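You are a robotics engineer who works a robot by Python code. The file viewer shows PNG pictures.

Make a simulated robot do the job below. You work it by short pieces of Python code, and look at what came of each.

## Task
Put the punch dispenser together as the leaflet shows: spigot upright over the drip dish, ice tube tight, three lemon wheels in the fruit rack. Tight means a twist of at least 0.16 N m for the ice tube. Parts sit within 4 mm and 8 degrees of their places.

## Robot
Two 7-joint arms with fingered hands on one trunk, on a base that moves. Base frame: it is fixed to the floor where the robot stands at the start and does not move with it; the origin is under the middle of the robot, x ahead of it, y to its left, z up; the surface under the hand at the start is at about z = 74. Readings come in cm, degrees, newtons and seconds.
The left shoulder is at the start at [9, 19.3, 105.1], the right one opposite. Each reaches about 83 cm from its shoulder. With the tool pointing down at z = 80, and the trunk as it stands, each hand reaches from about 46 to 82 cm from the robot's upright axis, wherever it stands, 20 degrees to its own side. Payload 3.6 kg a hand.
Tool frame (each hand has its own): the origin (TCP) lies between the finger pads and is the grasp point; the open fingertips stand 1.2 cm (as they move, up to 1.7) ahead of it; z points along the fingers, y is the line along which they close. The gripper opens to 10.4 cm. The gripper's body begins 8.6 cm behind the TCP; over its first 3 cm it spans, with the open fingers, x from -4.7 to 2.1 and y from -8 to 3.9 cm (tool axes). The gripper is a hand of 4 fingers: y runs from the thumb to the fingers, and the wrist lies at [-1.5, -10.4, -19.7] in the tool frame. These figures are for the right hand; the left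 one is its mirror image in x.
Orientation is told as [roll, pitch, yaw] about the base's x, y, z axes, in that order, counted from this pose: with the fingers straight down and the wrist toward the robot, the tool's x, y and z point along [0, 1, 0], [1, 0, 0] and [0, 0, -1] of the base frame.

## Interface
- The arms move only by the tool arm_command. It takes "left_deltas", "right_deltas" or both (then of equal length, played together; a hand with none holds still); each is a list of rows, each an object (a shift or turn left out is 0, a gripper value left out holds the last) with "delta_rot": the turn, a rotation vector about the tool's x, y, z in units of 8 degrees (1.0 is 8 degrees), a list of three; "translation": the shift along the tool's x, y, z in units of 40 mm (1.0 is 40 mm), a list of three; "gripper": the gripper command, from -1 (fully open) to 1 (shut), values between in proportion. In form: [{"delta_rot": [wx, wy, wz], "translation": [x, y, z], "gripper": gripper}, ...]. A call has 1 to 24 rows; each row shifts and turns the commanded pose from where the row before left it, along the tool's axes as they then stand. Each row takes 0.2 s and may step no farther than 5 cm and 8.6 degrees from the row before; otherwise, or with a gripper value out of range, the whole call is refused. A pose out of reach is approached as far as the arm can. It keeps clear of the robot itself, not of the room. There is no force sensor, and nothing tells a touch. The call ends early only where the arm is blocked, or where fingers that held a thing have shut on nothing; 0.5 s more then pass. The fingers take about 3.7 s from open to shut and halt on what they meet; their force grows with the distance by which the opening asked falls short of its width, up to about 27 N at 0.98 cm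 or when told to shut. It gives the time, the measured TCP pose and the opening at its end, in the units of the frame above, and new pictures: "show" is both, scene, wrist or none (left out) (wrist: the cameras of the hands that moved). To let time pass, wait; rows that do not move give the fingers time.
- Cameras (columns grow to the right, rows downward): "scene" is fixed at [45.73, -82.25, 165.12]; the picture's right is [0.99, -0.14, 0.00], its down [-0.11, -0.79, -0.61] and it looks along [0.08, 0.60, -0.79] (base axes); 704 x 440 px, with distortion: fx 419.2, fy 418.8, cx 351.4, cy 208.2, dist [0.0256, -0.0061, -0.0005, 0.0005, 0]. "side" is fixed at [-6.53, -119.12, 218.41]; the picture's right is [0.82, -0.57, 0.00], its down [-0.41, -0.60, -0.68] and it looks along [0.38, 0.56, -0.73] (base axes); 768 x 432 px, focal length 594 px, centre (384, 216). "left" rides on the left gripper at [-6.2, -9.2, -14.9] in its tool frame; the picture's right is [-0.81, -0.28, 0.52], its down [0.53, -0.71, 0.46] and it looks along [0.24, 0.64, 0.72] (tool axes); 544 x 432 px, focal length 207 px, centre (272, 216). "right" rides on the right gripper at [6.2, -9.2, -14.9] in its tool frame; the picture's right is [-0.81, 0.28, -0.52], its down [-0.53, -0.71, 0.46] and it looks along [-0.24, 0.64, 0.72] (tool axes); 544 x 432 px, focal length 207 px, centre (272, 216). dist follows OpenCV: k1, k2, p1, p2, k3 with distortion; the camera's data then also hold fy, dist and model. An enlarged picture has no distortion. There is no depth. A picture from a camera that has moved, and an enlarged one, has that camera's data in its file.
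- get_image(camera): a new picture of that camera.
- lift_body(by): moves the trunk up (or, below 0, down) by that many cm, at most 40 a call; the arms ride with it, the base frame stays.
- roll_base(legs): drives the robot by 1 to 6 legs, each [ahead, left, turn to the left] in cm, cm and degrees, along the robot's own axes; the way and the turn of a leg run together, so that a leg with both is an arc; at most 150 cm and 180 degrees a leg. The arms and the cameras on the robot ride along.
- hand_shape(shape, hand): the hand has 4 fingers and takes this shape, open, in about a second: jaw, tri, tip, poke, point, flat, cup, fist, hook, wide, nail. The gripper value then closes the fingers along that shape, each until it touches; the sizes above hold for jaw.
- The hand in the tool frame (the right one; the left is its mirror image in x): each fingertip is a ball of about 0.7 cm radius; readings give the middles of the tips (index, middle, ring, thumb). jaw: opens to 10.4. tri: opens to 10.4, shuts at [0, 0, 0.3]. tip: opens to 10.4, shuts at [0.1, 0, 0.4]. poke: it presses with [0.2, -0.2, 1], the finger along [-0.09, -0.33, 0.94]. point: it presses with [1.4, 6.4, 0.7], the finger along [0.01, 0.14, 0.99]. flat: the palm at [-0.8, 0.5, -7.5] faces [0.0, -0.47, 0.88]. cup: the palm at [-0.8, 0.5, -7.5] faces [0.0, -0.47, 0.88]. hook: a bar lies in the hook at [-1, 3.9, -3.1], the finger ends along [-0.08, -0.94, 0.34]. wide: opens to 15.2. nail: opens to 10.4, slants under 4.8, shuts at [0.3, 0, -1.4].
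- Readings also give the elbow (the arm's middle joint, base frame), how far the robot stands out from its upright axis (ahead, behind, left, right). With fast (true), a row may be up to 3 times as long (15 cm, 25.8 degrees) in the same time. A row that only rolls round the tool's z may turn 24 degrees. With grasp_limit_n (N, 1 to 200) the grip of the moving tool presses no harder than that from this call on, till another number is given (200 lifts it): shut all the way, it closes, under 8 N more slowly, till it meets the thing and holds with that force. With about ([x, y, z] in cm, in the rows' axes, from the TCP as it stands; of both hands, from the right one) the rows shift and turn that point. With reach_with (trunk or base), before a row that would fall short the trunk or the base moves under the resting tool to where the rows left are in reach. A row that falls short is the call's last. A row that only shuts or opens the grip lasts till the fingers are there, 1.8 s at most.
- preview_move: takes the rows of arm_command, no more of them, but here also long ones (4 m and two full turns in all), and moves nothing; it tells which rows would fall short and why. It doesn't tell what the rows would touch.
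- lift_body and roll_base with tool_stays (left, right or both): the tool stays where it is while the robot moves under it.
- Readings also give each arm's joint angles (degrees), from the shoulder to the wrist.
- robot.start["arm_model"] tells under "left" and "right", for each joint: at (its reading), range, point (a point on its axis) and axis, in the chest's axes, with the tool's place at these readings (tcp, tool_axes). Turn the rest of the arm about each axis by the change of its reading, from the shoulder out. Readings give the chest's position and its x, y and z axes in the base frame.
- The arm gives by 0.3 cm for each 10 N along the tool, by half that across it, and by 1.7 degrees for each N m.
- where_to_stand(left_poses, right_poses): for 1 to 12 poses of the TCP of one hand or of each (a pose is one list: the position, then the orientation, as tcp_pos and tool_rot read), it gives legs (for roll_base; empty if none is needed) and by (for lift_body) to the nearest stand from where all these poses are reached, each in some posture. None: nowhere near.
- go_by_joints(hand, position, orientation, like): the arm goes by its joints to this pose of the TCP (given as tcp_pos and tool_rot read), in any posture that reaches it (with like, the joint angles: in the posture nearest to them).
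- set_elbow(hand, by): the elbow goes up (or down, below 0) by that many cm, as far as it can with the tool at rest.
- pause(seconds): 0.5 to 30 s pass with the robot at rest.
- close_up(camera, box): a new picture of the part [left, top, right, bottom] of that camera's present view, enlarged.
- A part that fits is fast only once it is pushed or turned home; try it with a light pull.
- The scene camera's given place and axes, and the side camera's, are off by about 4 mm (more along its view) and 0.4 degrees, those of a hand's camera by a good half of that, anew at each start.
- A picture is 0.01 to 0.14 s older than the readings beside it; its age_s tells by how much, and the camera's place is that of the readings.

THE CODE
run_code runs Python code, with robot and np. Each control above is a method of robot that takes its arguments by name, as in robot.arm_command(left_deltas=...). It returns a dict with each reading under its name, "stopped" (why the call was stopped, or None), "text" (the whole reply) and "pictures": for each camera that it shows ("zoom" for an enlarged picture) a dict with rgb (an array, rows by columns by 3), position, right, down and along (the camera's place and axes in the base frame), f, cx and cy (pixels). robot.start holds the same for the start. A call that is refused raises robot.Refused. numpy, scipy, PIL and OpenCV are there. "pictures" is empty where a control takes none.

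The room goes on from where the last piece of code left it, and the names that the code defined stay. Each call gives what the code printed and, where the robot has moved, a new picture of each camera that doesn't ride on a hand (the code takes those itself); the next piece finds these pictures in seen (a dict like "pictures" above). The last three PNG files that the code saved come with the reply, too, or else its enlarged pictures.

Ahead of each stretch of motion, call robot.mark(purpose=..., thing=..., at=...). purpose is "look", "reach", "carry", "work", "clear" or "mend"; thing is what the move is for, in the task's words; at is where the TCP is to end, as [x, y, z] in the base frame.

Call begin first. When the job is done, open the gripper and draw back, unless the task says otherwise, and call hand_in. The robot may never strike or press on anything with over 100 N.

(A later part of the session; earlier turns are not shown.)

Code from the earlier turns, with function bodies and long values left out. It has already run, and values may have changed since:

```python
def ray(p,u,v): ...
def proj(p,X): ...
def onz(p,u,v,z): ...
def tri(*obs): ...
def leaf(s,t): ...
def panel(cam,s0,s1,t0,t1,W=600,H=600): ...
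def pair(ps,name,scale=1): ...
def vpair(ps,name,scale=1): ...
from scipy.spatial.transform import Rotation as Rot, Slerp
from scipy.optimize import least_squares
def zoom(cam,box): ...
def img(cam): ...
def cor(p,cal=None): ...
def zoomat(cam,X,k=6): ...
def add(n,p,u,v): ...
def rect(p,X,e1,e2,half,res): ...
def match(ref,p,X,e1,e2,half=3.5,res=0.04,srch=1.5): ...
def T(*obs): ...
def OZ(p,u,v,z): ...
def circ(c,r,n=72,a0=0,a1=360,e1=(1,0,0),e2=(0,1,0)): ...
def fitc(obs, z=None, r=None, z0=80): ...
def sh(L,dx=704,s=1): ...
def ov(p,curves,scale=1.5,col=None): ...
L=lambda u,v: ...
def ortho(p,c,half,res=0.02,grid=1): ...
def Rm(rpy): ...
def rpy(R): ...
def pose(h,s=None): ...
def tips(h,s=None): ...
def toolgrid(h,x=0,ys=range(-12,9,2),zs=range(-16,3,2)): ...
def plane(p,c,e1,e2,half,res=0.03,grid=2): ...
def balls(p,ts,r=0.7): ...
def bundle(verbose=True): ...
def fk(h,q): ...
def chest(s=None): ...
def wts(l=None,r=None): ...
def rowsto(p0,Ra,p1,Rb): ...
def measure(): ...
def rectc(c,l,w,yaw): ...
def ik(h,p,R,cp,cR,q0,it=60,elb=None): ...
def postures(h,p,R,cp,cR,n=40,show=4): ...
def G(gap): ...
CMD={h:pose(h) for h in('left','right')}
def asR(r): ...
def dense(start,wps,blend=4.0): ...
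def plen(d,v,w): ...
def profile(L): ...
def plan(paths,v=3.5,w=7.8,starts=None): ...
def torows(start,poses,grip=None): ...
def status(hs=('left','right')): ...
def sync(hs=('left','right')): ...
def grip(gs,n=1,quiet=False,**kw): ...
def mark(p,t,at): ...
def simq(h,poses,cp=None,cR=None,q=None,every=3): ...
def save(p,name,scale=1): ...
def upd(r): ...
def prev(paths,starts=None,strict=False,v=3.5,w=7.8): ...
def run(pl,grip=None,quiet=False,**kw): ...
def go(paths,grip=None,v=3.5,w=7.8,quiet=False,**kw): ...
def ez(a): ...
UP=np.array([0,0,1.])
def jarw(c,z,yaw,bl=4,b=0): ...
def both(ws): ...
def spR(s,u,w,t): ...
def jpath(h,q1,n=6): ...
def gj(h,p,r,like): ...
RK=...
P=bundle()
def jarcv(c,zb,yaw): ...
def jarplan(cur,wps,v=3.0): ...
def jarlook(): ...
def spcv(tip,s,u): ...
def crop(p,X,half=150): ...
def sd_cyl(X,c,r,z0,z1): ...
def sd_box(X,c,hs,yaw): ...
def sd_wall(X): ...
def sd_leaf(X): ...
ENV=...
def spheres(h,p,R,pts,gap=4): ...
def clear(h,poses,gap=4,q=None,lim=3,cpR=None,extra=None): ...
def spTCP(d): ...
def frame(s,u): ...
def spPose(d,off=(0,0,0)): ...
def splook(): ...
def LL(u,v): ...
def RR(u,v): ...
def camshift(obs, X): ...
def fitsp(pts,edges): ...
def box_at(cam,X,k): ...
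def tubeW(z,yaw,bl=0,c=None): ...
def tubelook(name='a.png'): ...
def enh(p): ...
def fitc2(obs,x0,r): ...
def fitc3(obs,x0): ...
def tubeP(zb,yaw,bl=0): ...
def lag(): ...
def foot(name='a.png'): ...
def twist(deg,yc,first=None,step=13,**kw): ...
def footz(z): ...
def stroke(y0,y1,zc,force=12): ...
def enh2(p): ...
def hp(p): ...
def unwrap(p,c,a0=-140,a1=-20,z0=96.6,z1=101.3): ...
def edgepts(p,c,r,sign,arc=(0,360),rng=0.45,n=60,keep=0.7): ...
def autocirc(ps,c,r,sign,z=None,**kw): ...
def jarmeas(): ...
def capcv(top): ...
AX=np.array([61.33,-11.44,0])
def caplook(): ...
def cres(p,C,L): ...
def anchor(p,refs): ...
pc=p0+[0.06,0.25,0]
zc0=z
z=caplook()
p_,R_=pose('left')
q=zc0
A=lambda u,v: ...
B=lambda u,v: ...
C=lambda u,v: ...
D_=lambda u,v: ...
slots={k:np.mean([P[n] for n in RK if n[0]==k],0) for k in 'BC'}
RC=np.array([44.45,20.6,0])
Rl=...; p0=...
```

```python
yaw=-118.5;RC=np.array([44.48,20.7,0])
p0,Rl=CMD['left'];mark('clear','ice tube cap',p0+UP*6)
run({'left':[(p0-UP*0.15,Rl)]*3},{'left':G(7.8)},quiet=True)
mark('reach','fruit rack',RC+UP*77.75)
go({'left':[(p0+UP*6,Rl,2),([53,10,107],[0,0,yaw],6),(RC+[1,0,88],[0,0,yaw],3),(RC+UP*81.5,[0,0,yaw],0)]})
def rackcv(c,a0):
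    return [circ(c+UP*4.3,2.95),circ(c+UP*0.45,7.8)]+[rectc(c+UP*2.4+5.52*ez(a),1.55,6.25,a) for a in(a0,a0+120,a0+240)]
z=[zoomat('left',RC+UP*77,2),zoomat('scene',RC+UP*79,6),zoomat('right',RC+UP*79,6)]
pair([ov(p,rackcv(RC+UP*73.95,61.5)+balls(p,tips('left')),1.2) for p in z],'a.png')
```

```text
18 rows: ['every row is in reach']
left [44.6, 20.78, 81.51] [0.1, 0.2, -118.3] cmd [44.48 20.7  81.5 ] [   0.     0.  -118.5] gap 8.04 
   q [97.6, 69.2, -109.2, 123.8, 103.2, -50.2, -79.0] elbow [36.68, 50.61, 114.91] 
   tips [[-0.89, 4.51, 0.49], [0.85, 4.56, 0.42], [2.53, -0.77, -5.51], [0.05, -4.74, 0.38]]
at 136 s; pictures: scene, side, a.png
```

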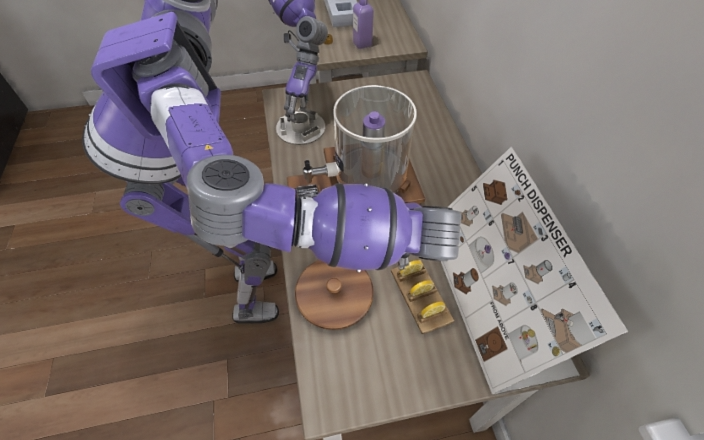

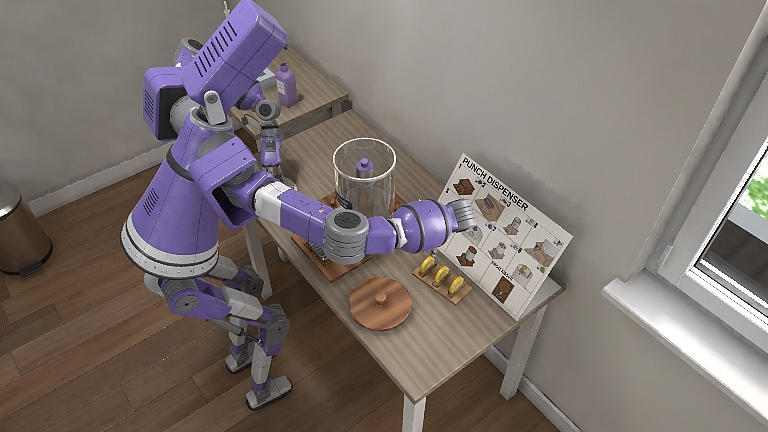

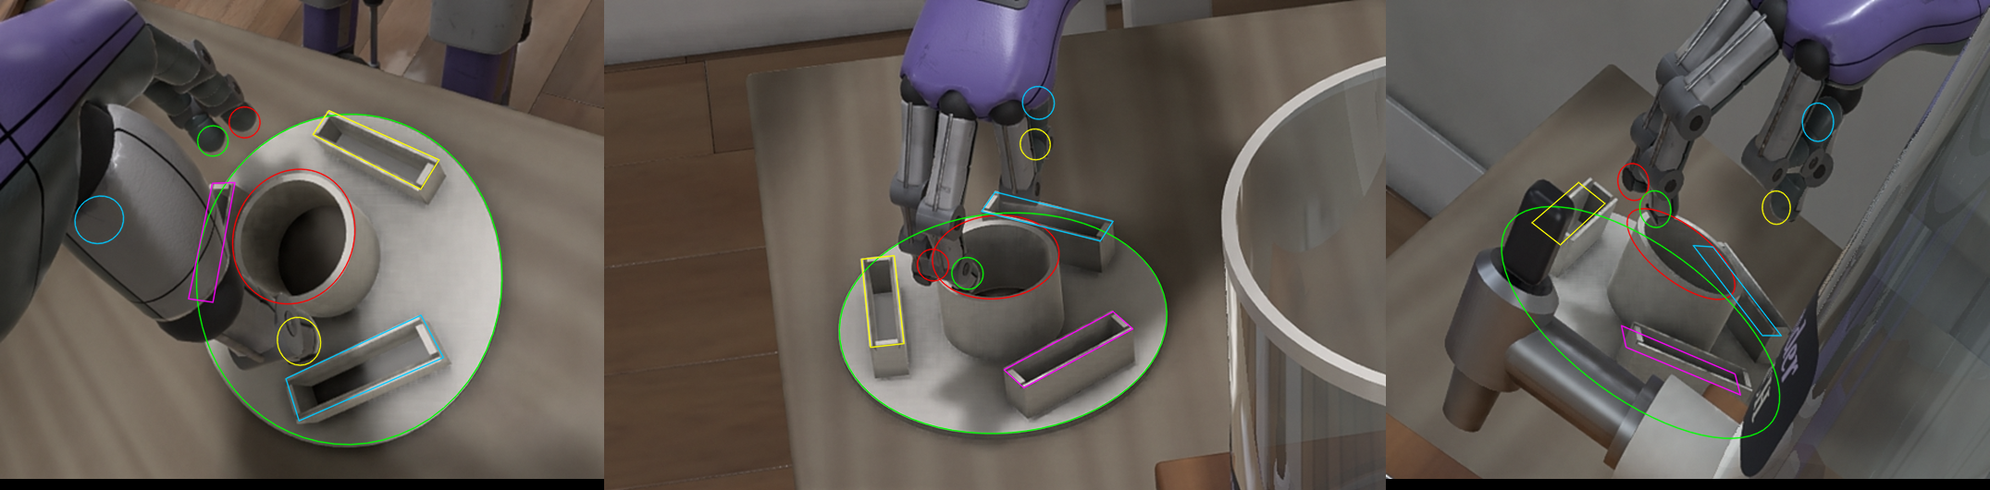

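```python
go({'left':[(RC+0.17*ez(yaw)+[-0.08,-0.08,77.75],[0,0,yaw])]},v=2,quiet=True)
grip({'left':1},grasp_limit_n=18)
bxC=box_at('left',RC+UP*76,1.8);c0=zoom('left',bxC);RG=pose('left');s0=zoomat('scene',RC+UP*77,6)
pair([ov(p,rackcv(RC+UP*73.95,61.5),1.5) for p in (c0,s0)],'a.png')
```

```text
4 rows: ['every row is in reach']
left [44.38, 20.59, 77.77] [0.1, 0.2, -118.3] cmd [44.32 20.47 77.75] [   0.     0.  -118.5] gap 4.7 
   q [92.6, 66.0, -110.0, 119.0, 101.5, -46.2, -81.7] elbow [37.28, 49.67, 113.07] 
   tips [[-0.89, 2.75, 0.36], [0.85, 2.92, 0.38], [2.49, -0.76, -6.18], [-0.03, -3.66, 0.26]]
at 140 s; pictures: scene, side, a.png
```

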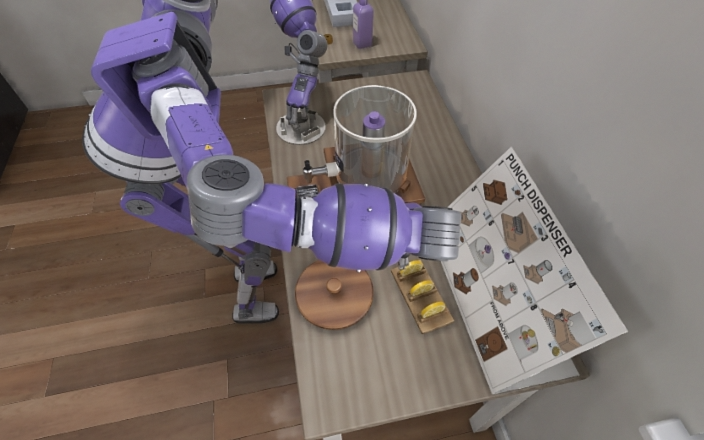

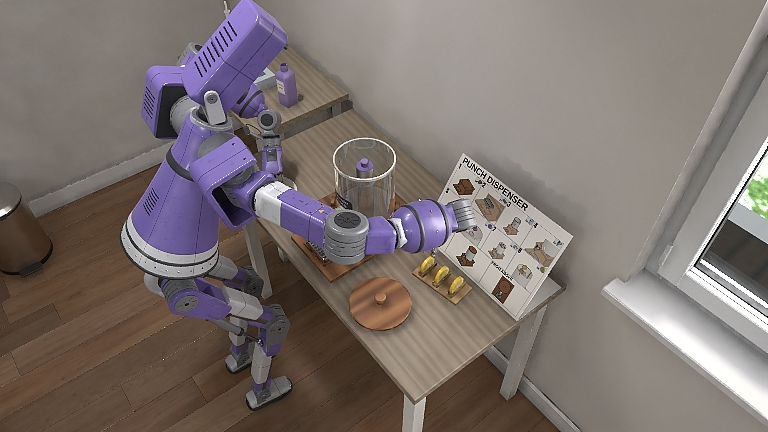

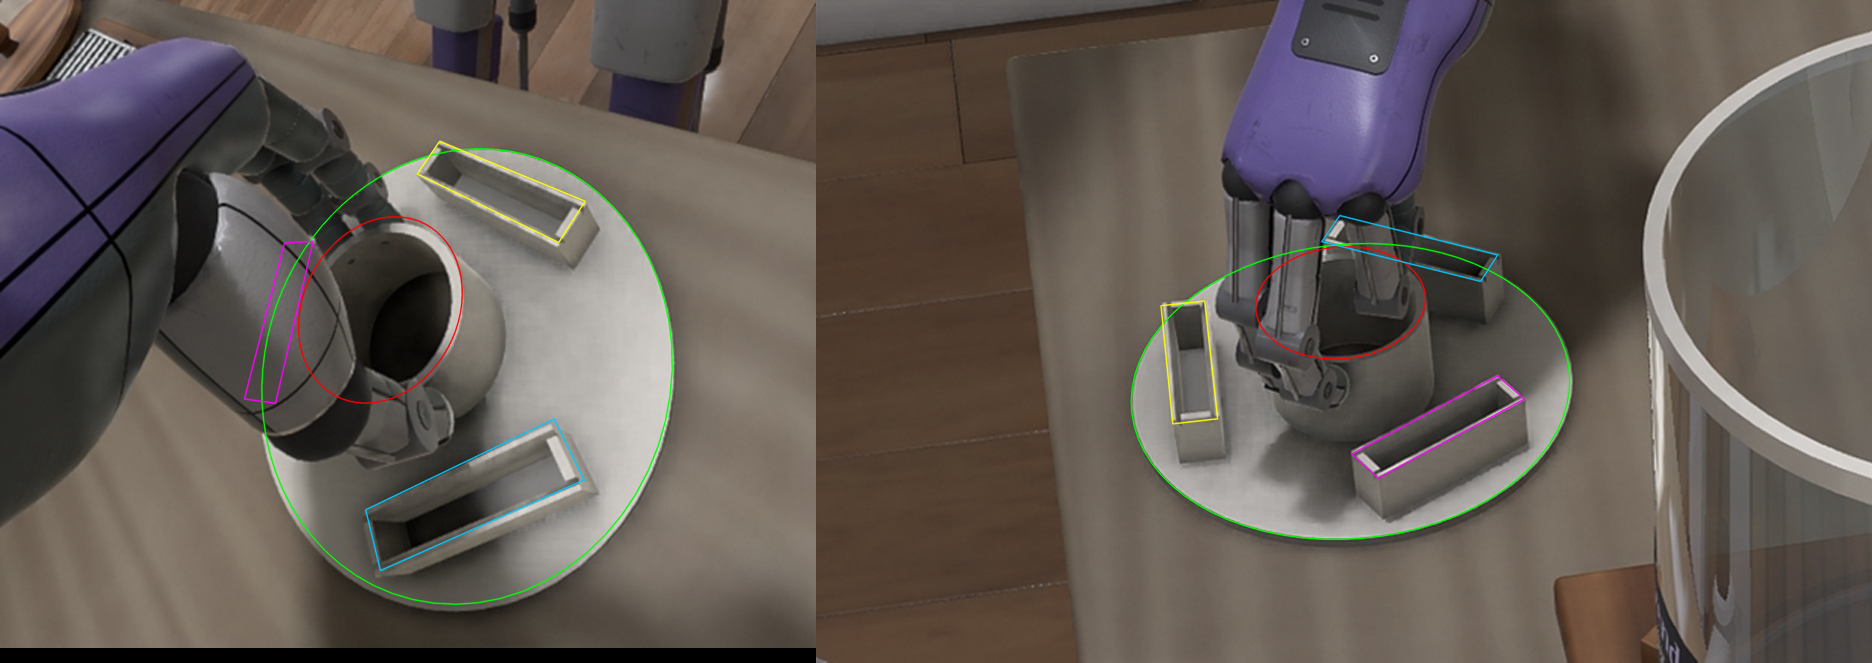

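```python
ENV.pop('rack');p0,Rl=CMD['left'];y2=yaw+2.1;c_=AX+0.35*ez(y2)
W=[(p0+UP*7,Rl,4),([56,14,112.5],[0,0,yaw],6),(c_+UP*112.5,[0,0,y2],2),(c_+UP*109.4,[0,0,y2])]
held=[(7.6*np.cos(a),7.6*np.sin(a)-.35,3.6,0.2) for a in np.arange(0,6.3,.2)]
pl=prev({'left':W},strict=True);clear('left',pl['left'],5,extra=held,lim=5)
mark('carry','fruit rack',c_+UP*100.35)
run(pl)
def racklook():
    p_,R_=pose('left');c=p_+R_@[0,-0.35,3.82]
    z=[zoom('left',bxC),zoomat('right',c+UP*0.5,3.2),zoomat('scene',AX+UP*104,5.5),zoomat('side',AX+UP*104,6)]
    cv=rackcv(c,63.6)+[circ(AX+UP*105.1,9.1)]
    pair([ov(p,cv,1.8) for p in z[:2]],'a.png');pair([ov(p,cv,1.35) for p in z[2:]],'b.png');print(c);return z,c
z,rc=racklook()
```

```text
21 rows: ['every row is in reach']
left clear {'table': (1.2, 'held', 0), 'jar': (0.9, 'held', 20)} end q [128.   7. -90.  76. 129. -69. -51.] elb [ 54.  23. 126.]
left [61.31, -11.83, 109.42] [-0.2, 0.3, -116.5] cmd [ 61.17 -11.75 109.4 ] [   0.     0.  -116.4] gap 4.61 
   q [128.6, 6.1, -91.5, 74.9, 131.0, -69.1, -52.1] elbow [54.28, 22.59, 126.94] 
   tips [[-0.89, 2.75, 0.36], [0.82, 2.87, 0.3], [2.6, -0.33, -6.56], [0.12, -3.71, 0.3]]
[ 61.46 -11.49 105.6 ]
at 144 s; pictures: scene, side, a.png, b.png
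```

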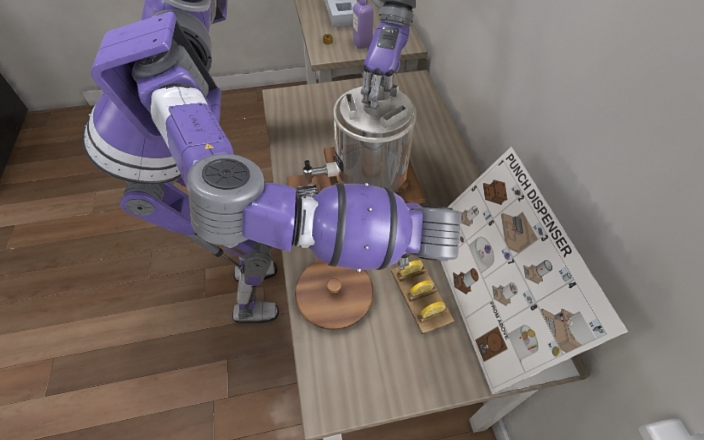

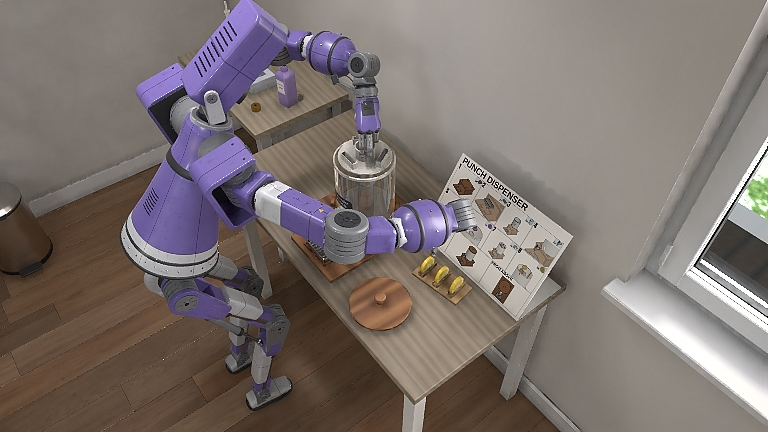

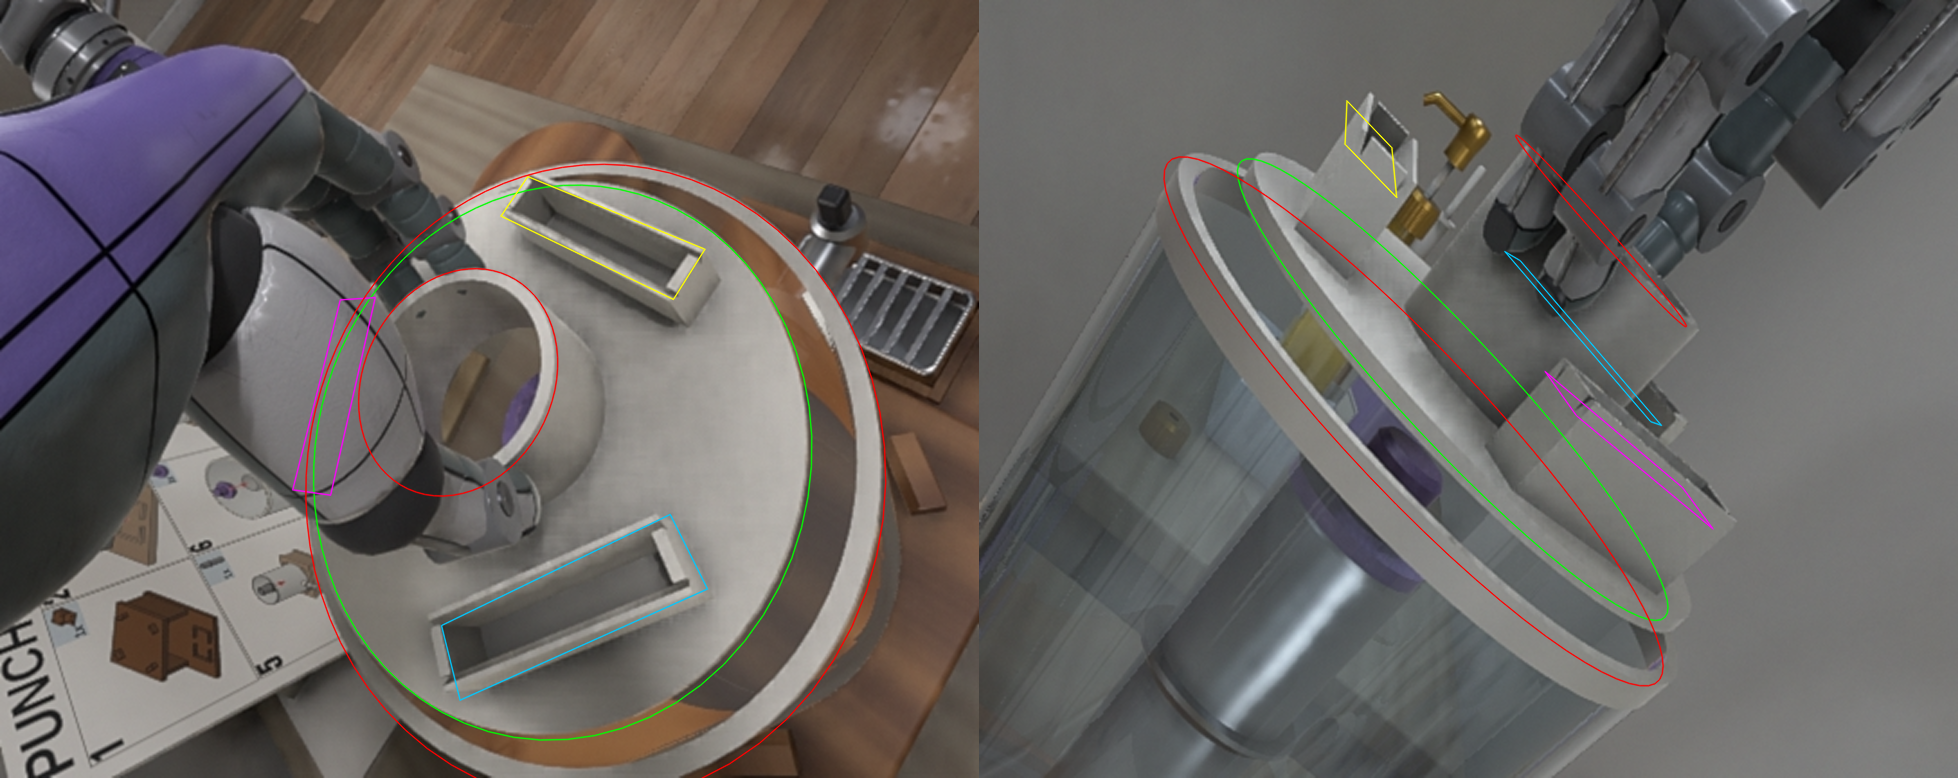

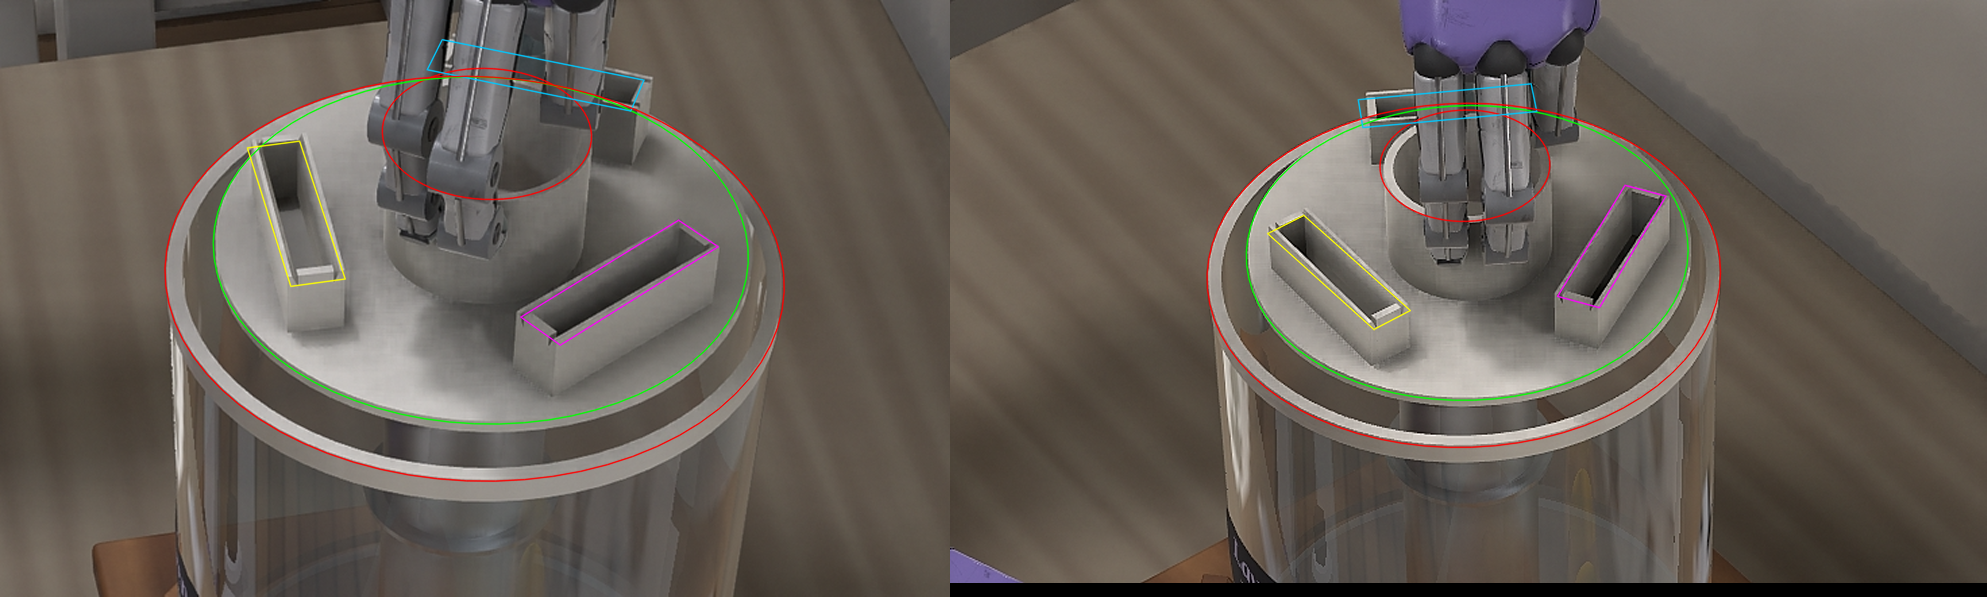

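```python
pair(z[:2],'a.png',1.8)
zs=[crop(z[2],AX+UP*106,220),crop(z[3],AX+UP*106,200)]
pair([ov(zs[0],[],2.2),ov(zs[1],[],2.42)],'b.png')
```

```text
at 144 s; pictures: a.png, b.png
```

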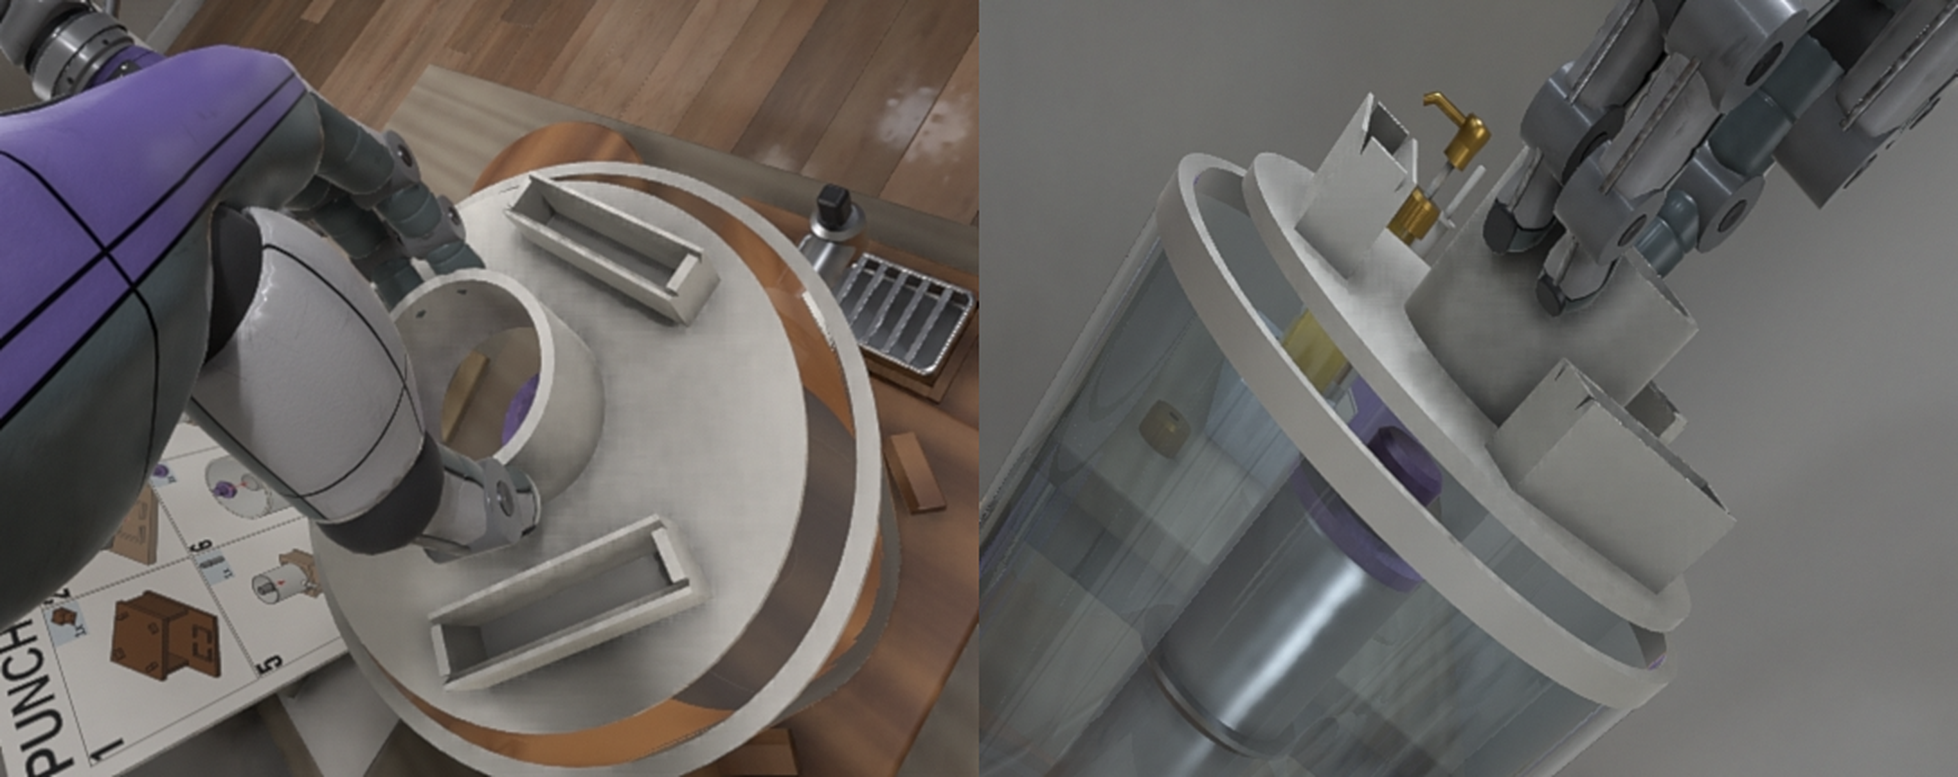

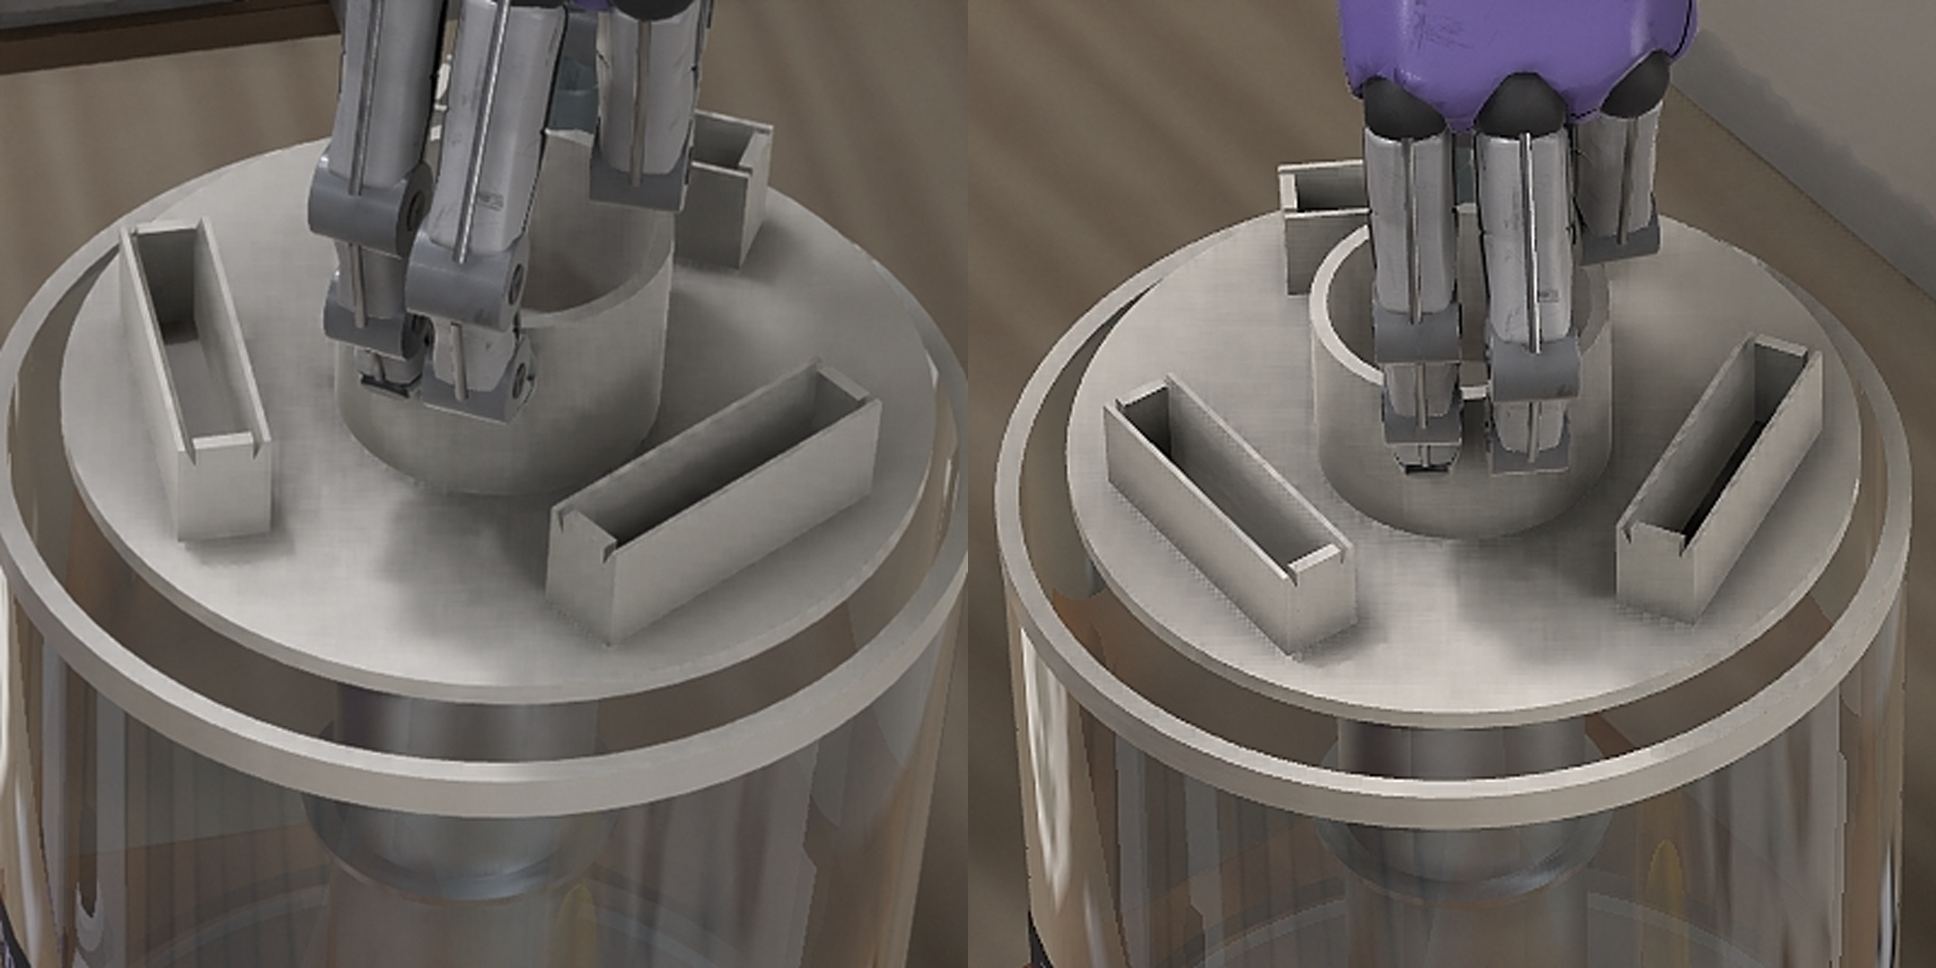

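```python
RIM=AX+UP*105.1
def rloc(n):
    a={'A':180,'B':60,'C':-60}[n[0]];sr=1 if n[1]=='o' else -1;st={'Ar':1,'Al':-1,'Bf':1,'Bb':-1,'Cb':1,'Cf':-1}[n[0]+n[2]]
    return (5.52+0.78*sr)*ez(a)+3.12*st*ez(a+90)+UP*2.4
def fitrack(obs,c0):
    def f(x):
        R=Rot.from_euler('xyz',x[3:6],degrees=True).as_matrix();r=[]
        for p,dx,s,d in obs:
            for n,(u,v) in d.items():
                o,dd=ray(cor(p),(u-dx)/s,v/s);r.append(np.cross(dd,x[:3]+R@(rloc(n)*[x[6],x[6],1])-o))
        return np.concatenate(r)
    s=least_squares(f,[*c0,0,0,3.6,1],loss='soft_l1',f_scale=0.06);print('rack',s.x,'off',s.x[:2]-AX[:2],np.sqrt(np.mean(s.fun**2)).round(3));return s.x
za=[anchor(z[0],[(RIM,8.58,sh([(620,177),(760,245),(835,355),(857,470),(830,610),(740,715),(590,767),(470,742)],0,1.8))]),
 anchor(z[1],[(RIM,8.58,sh([(1200,166),(1196,200),(1270,320),(1400,466),(1530,592),(1640,668),(1665,650)],979,1.8))]),
 anchor(zs[0],[(RIM,8.58,sh([(20,470),(100,620),(300,731),(500,763),(700,742),(880,660)],0,2.2))]),
 anchor(zs[1],[(RIM,8.58,sh([(1019,490),(1130,690),(1450,783),(1750,710),(1888,480)],968,2.42))])]
OB=[(za[0],0,1.8,dict(Aor=(532,174),Air=(504,213),Aol=(704,249),Ail=(671,298),Bif=(661,514),Bof=(695,589),Bib=(428,620),Bob=(444,690))),
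 (za[1],979,1.8,dict(Aor=(1370,92),Cif=(1563,359),Cof=(1592,398),Cob=(1736,518))),
 (za[2],0,2.2,dict(Aol=(120,229),Ail=(209,217),Aor=(177,451),Air=(271,440),Cif=(551,509),Cof=(617,552),Cib=(814,358),Cob=(881,401),Bob=(773,126),Bib=(749,178))),
 (za[3],968,2.42,dict(Aol=(1104,405),Ail=(1172,373),Aor=(1284,583),Air=(1355,546),Cif=(1616,525),Cof=(1693,541),Cib=(1750,336),Cob=(1822,352),Bof=(1278,165),Bif=(1284,216)))]
fitrack([OB[0],OB[2],OB[3]],rc);xr=fitrack(OB,rc)
```

```text
left shift [ 0.02  0.06 -0.03] 0.119
right shift [-0.15 -0.03 -0.33] 0.105
scene shift [-0.23  0.08  0.03] 0.078
side shift [-0.01  0.02  0.02] 0.06
rack [ 61.43 -11.5  105.86   0.2   -0.43   1.69   0.99] off [ 0.1  -0.06] 0.066
rack [ 61.43 -11.48 105.83   0.54  -0.13   1.87   0.99] off [ 0.1  -0.04] 0.083
at 144 s; pictures: none, as the robot has not moved
```

```python
rp=[sh([(620,177),(760,245),(835,355),(857,470),(830,610),(740,715),(590,767),(470,742)],0,1.8),sh([(1200,166),(1196,200),(1270,320),(1400,466),(1530,592),(1640,668),(1665,650)],979,1.8),sh([(20,470),(100,620),(300,731),(500,763),(700,742),(880,660)],0,2.2),sh([(1019,490),(1130,690),(1450,783),(1750,710),(1888,480)],968,2.42)]
for r_ in(8.45,8.5):
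    za=[anchor(p,[(RIM,r_,L)]) for p,L in zip([z[0],z[1]]+zs,rp)]
    xr=fitrack([(q,)+o[1:] for q,o in zip(za,OB)],rc)
```

```text
left shift [ 0.03 -0.08  0.04] 0.092
right shift [-0.07 -0.04 -0.32] 0.179
scene shift [-0.15  0.13  0.11] 0.12
side shift [-0.01  0.14  0.12] 0.123
rack [ 61.41 -11.51 106.03   0.79  -0.02   1.89   0.99] off [ 0.08 -0.07] 0.083
left shift [ 0.05 -0.02  0.02] 0.094
right shift [-0.1  -0.03 -0.33] 0.143
scene shift [-0.18  0.11  0.08] 0.104
side shift [-0.01  0.09  0.08] 0.09
rack [ 61.43 -11.49 105.95   0.73  -0.09   1.86   0.99] off [ 0.1  -0.05] 0.079
at 144 s; pictures: none, as the robot has not moved
```

```python
p0,Rl=CMD['left'];DL=pose('left')[0]-p0;pc=p0+[-0.1,0.05,0];R2=Rm([-0.4,0,y2+1.8])
go({'left':[(pc-UP*2,R2,0.3),(pc-UP*4.0,R2)]},v=0.9)
lg=pose('left')[0]-CMD['left'][0]-DL;print(lg)
z,rc=racklook()
```

```text
7 rows: ['every row is in reach']
left [61.04, -11.75, 105.37] [-0.3, -0.1, -114.6] cmd [ 61.07 -11.7  105.4 ] [  -0.4    0.  -114.6] gap 4.61 
   q [124.7, 7.6, -93.3, 78.7, 127.3, -64.3, -50.3] elbow [54.79, 23.17, 124.85] 
   tips [[-0.89, 2.75, 0.36], [0.98, 2.81, 0.4], [2.6, -0.33, -6.56], [0.12, -3.71, 0.3]]
[-0.17  0.03 -0.05]
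[ 61.16 -11.43 101.55]
at 146 s; pictures: scene, side, a.png, b.png
```

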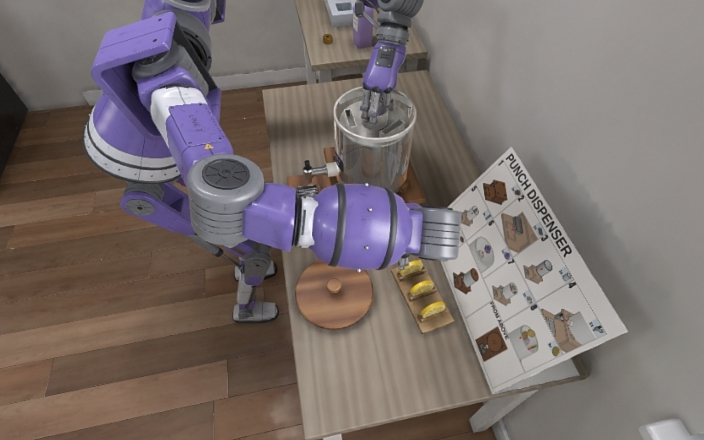

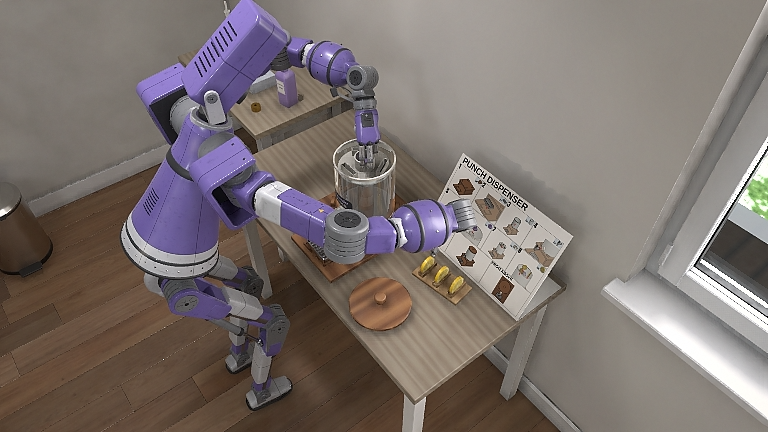

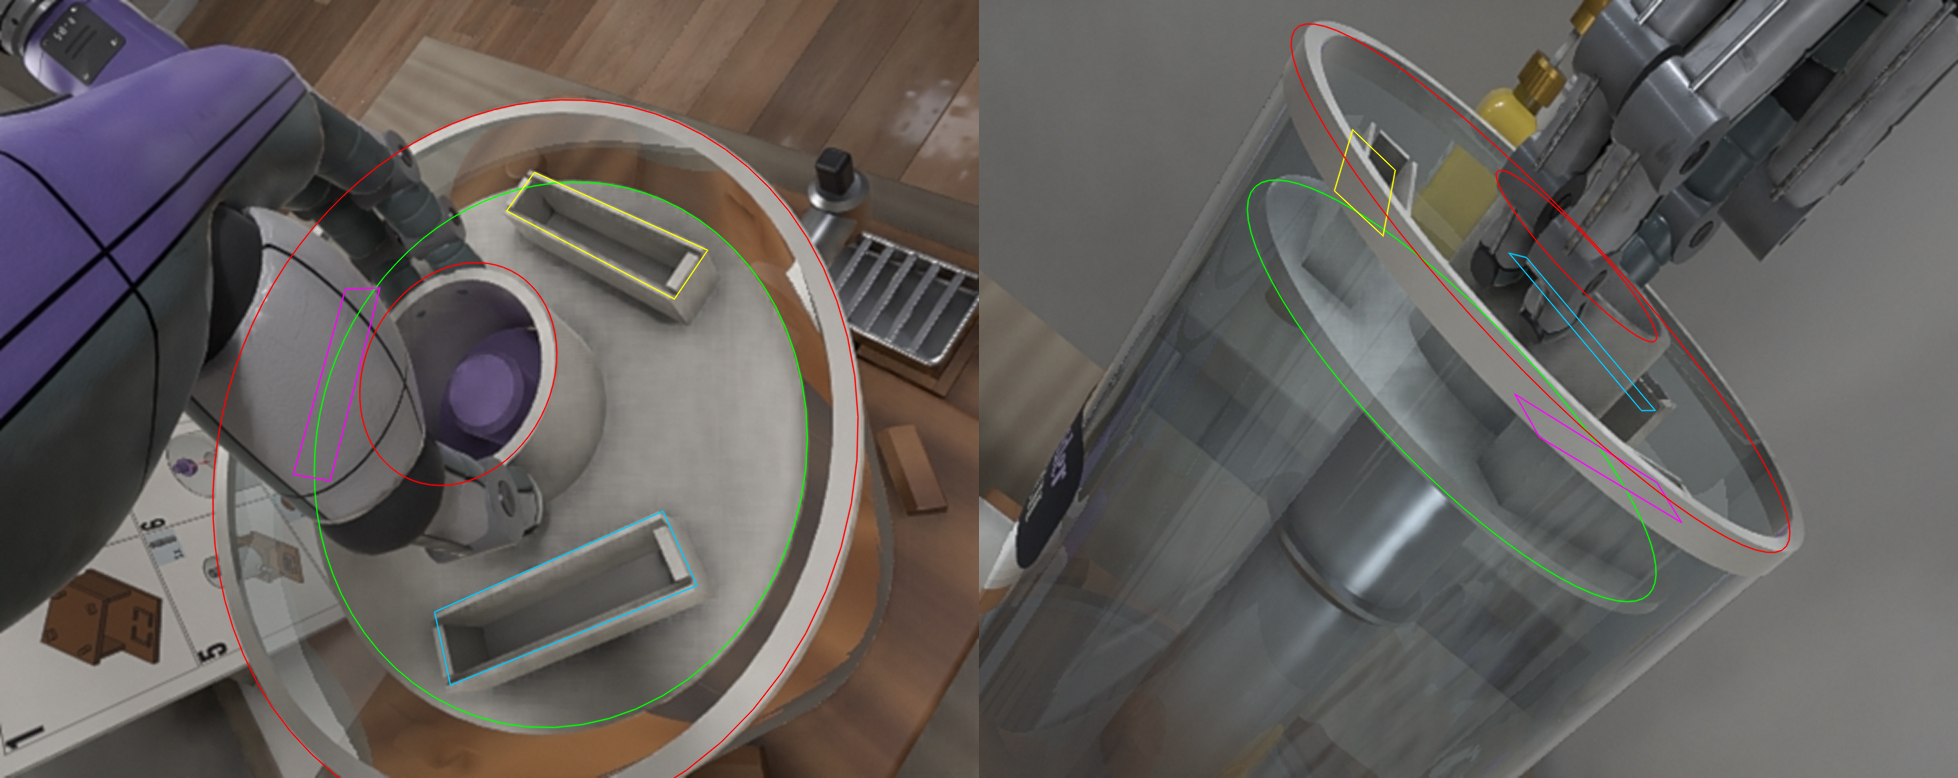

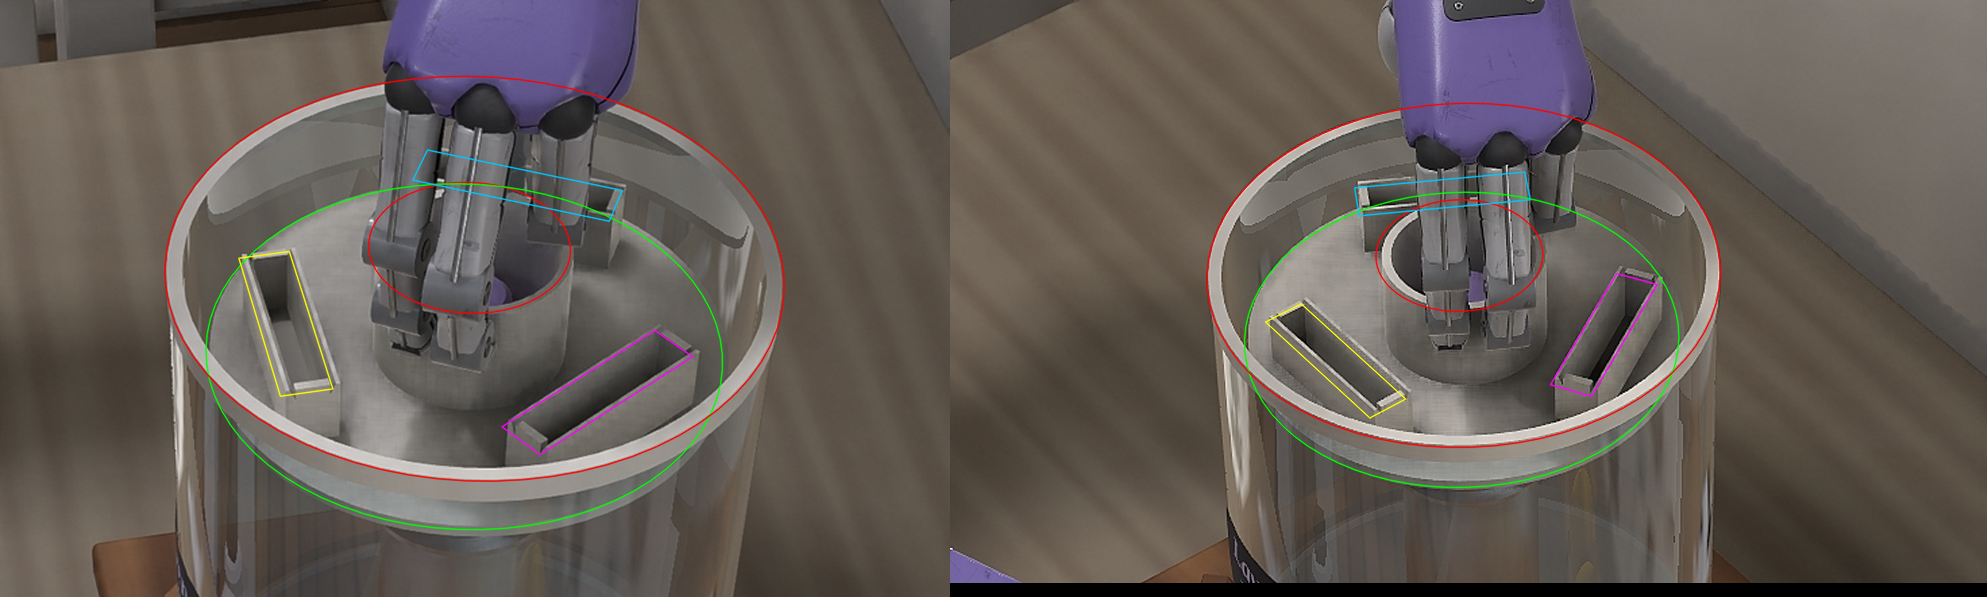

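```python
go({'left':[(pc*[1,1,0]+UP*100.0,R2)]},v=1.1)
z,rc=racklook();pair(z[:2],'a.png',1.8)
```

```text
7 rows: ['every row is in reach']
left [61.17, -11.59, 100.02] [-0.4, 0.0, -114.6] cmd [ 61.07 -11.7  100.  ] [  -0.4    0.  -114.6] gap 4.6 
   q [120.5, 7.6, -97.0, 79.4, 125.0, -59.5, -52.6] elbow [55.04, 23.73, 122.09] 
   tips [[-0.89, 2.75, 0.36], [0.98, 2.81, 0.4], [2.6, -0.33, -6.56], [0.12, -3.71, 0.3]]
[ 61.29 -11.26  96.2 ]
at 148 s; pictures: scene, side, b.png, a.png
```

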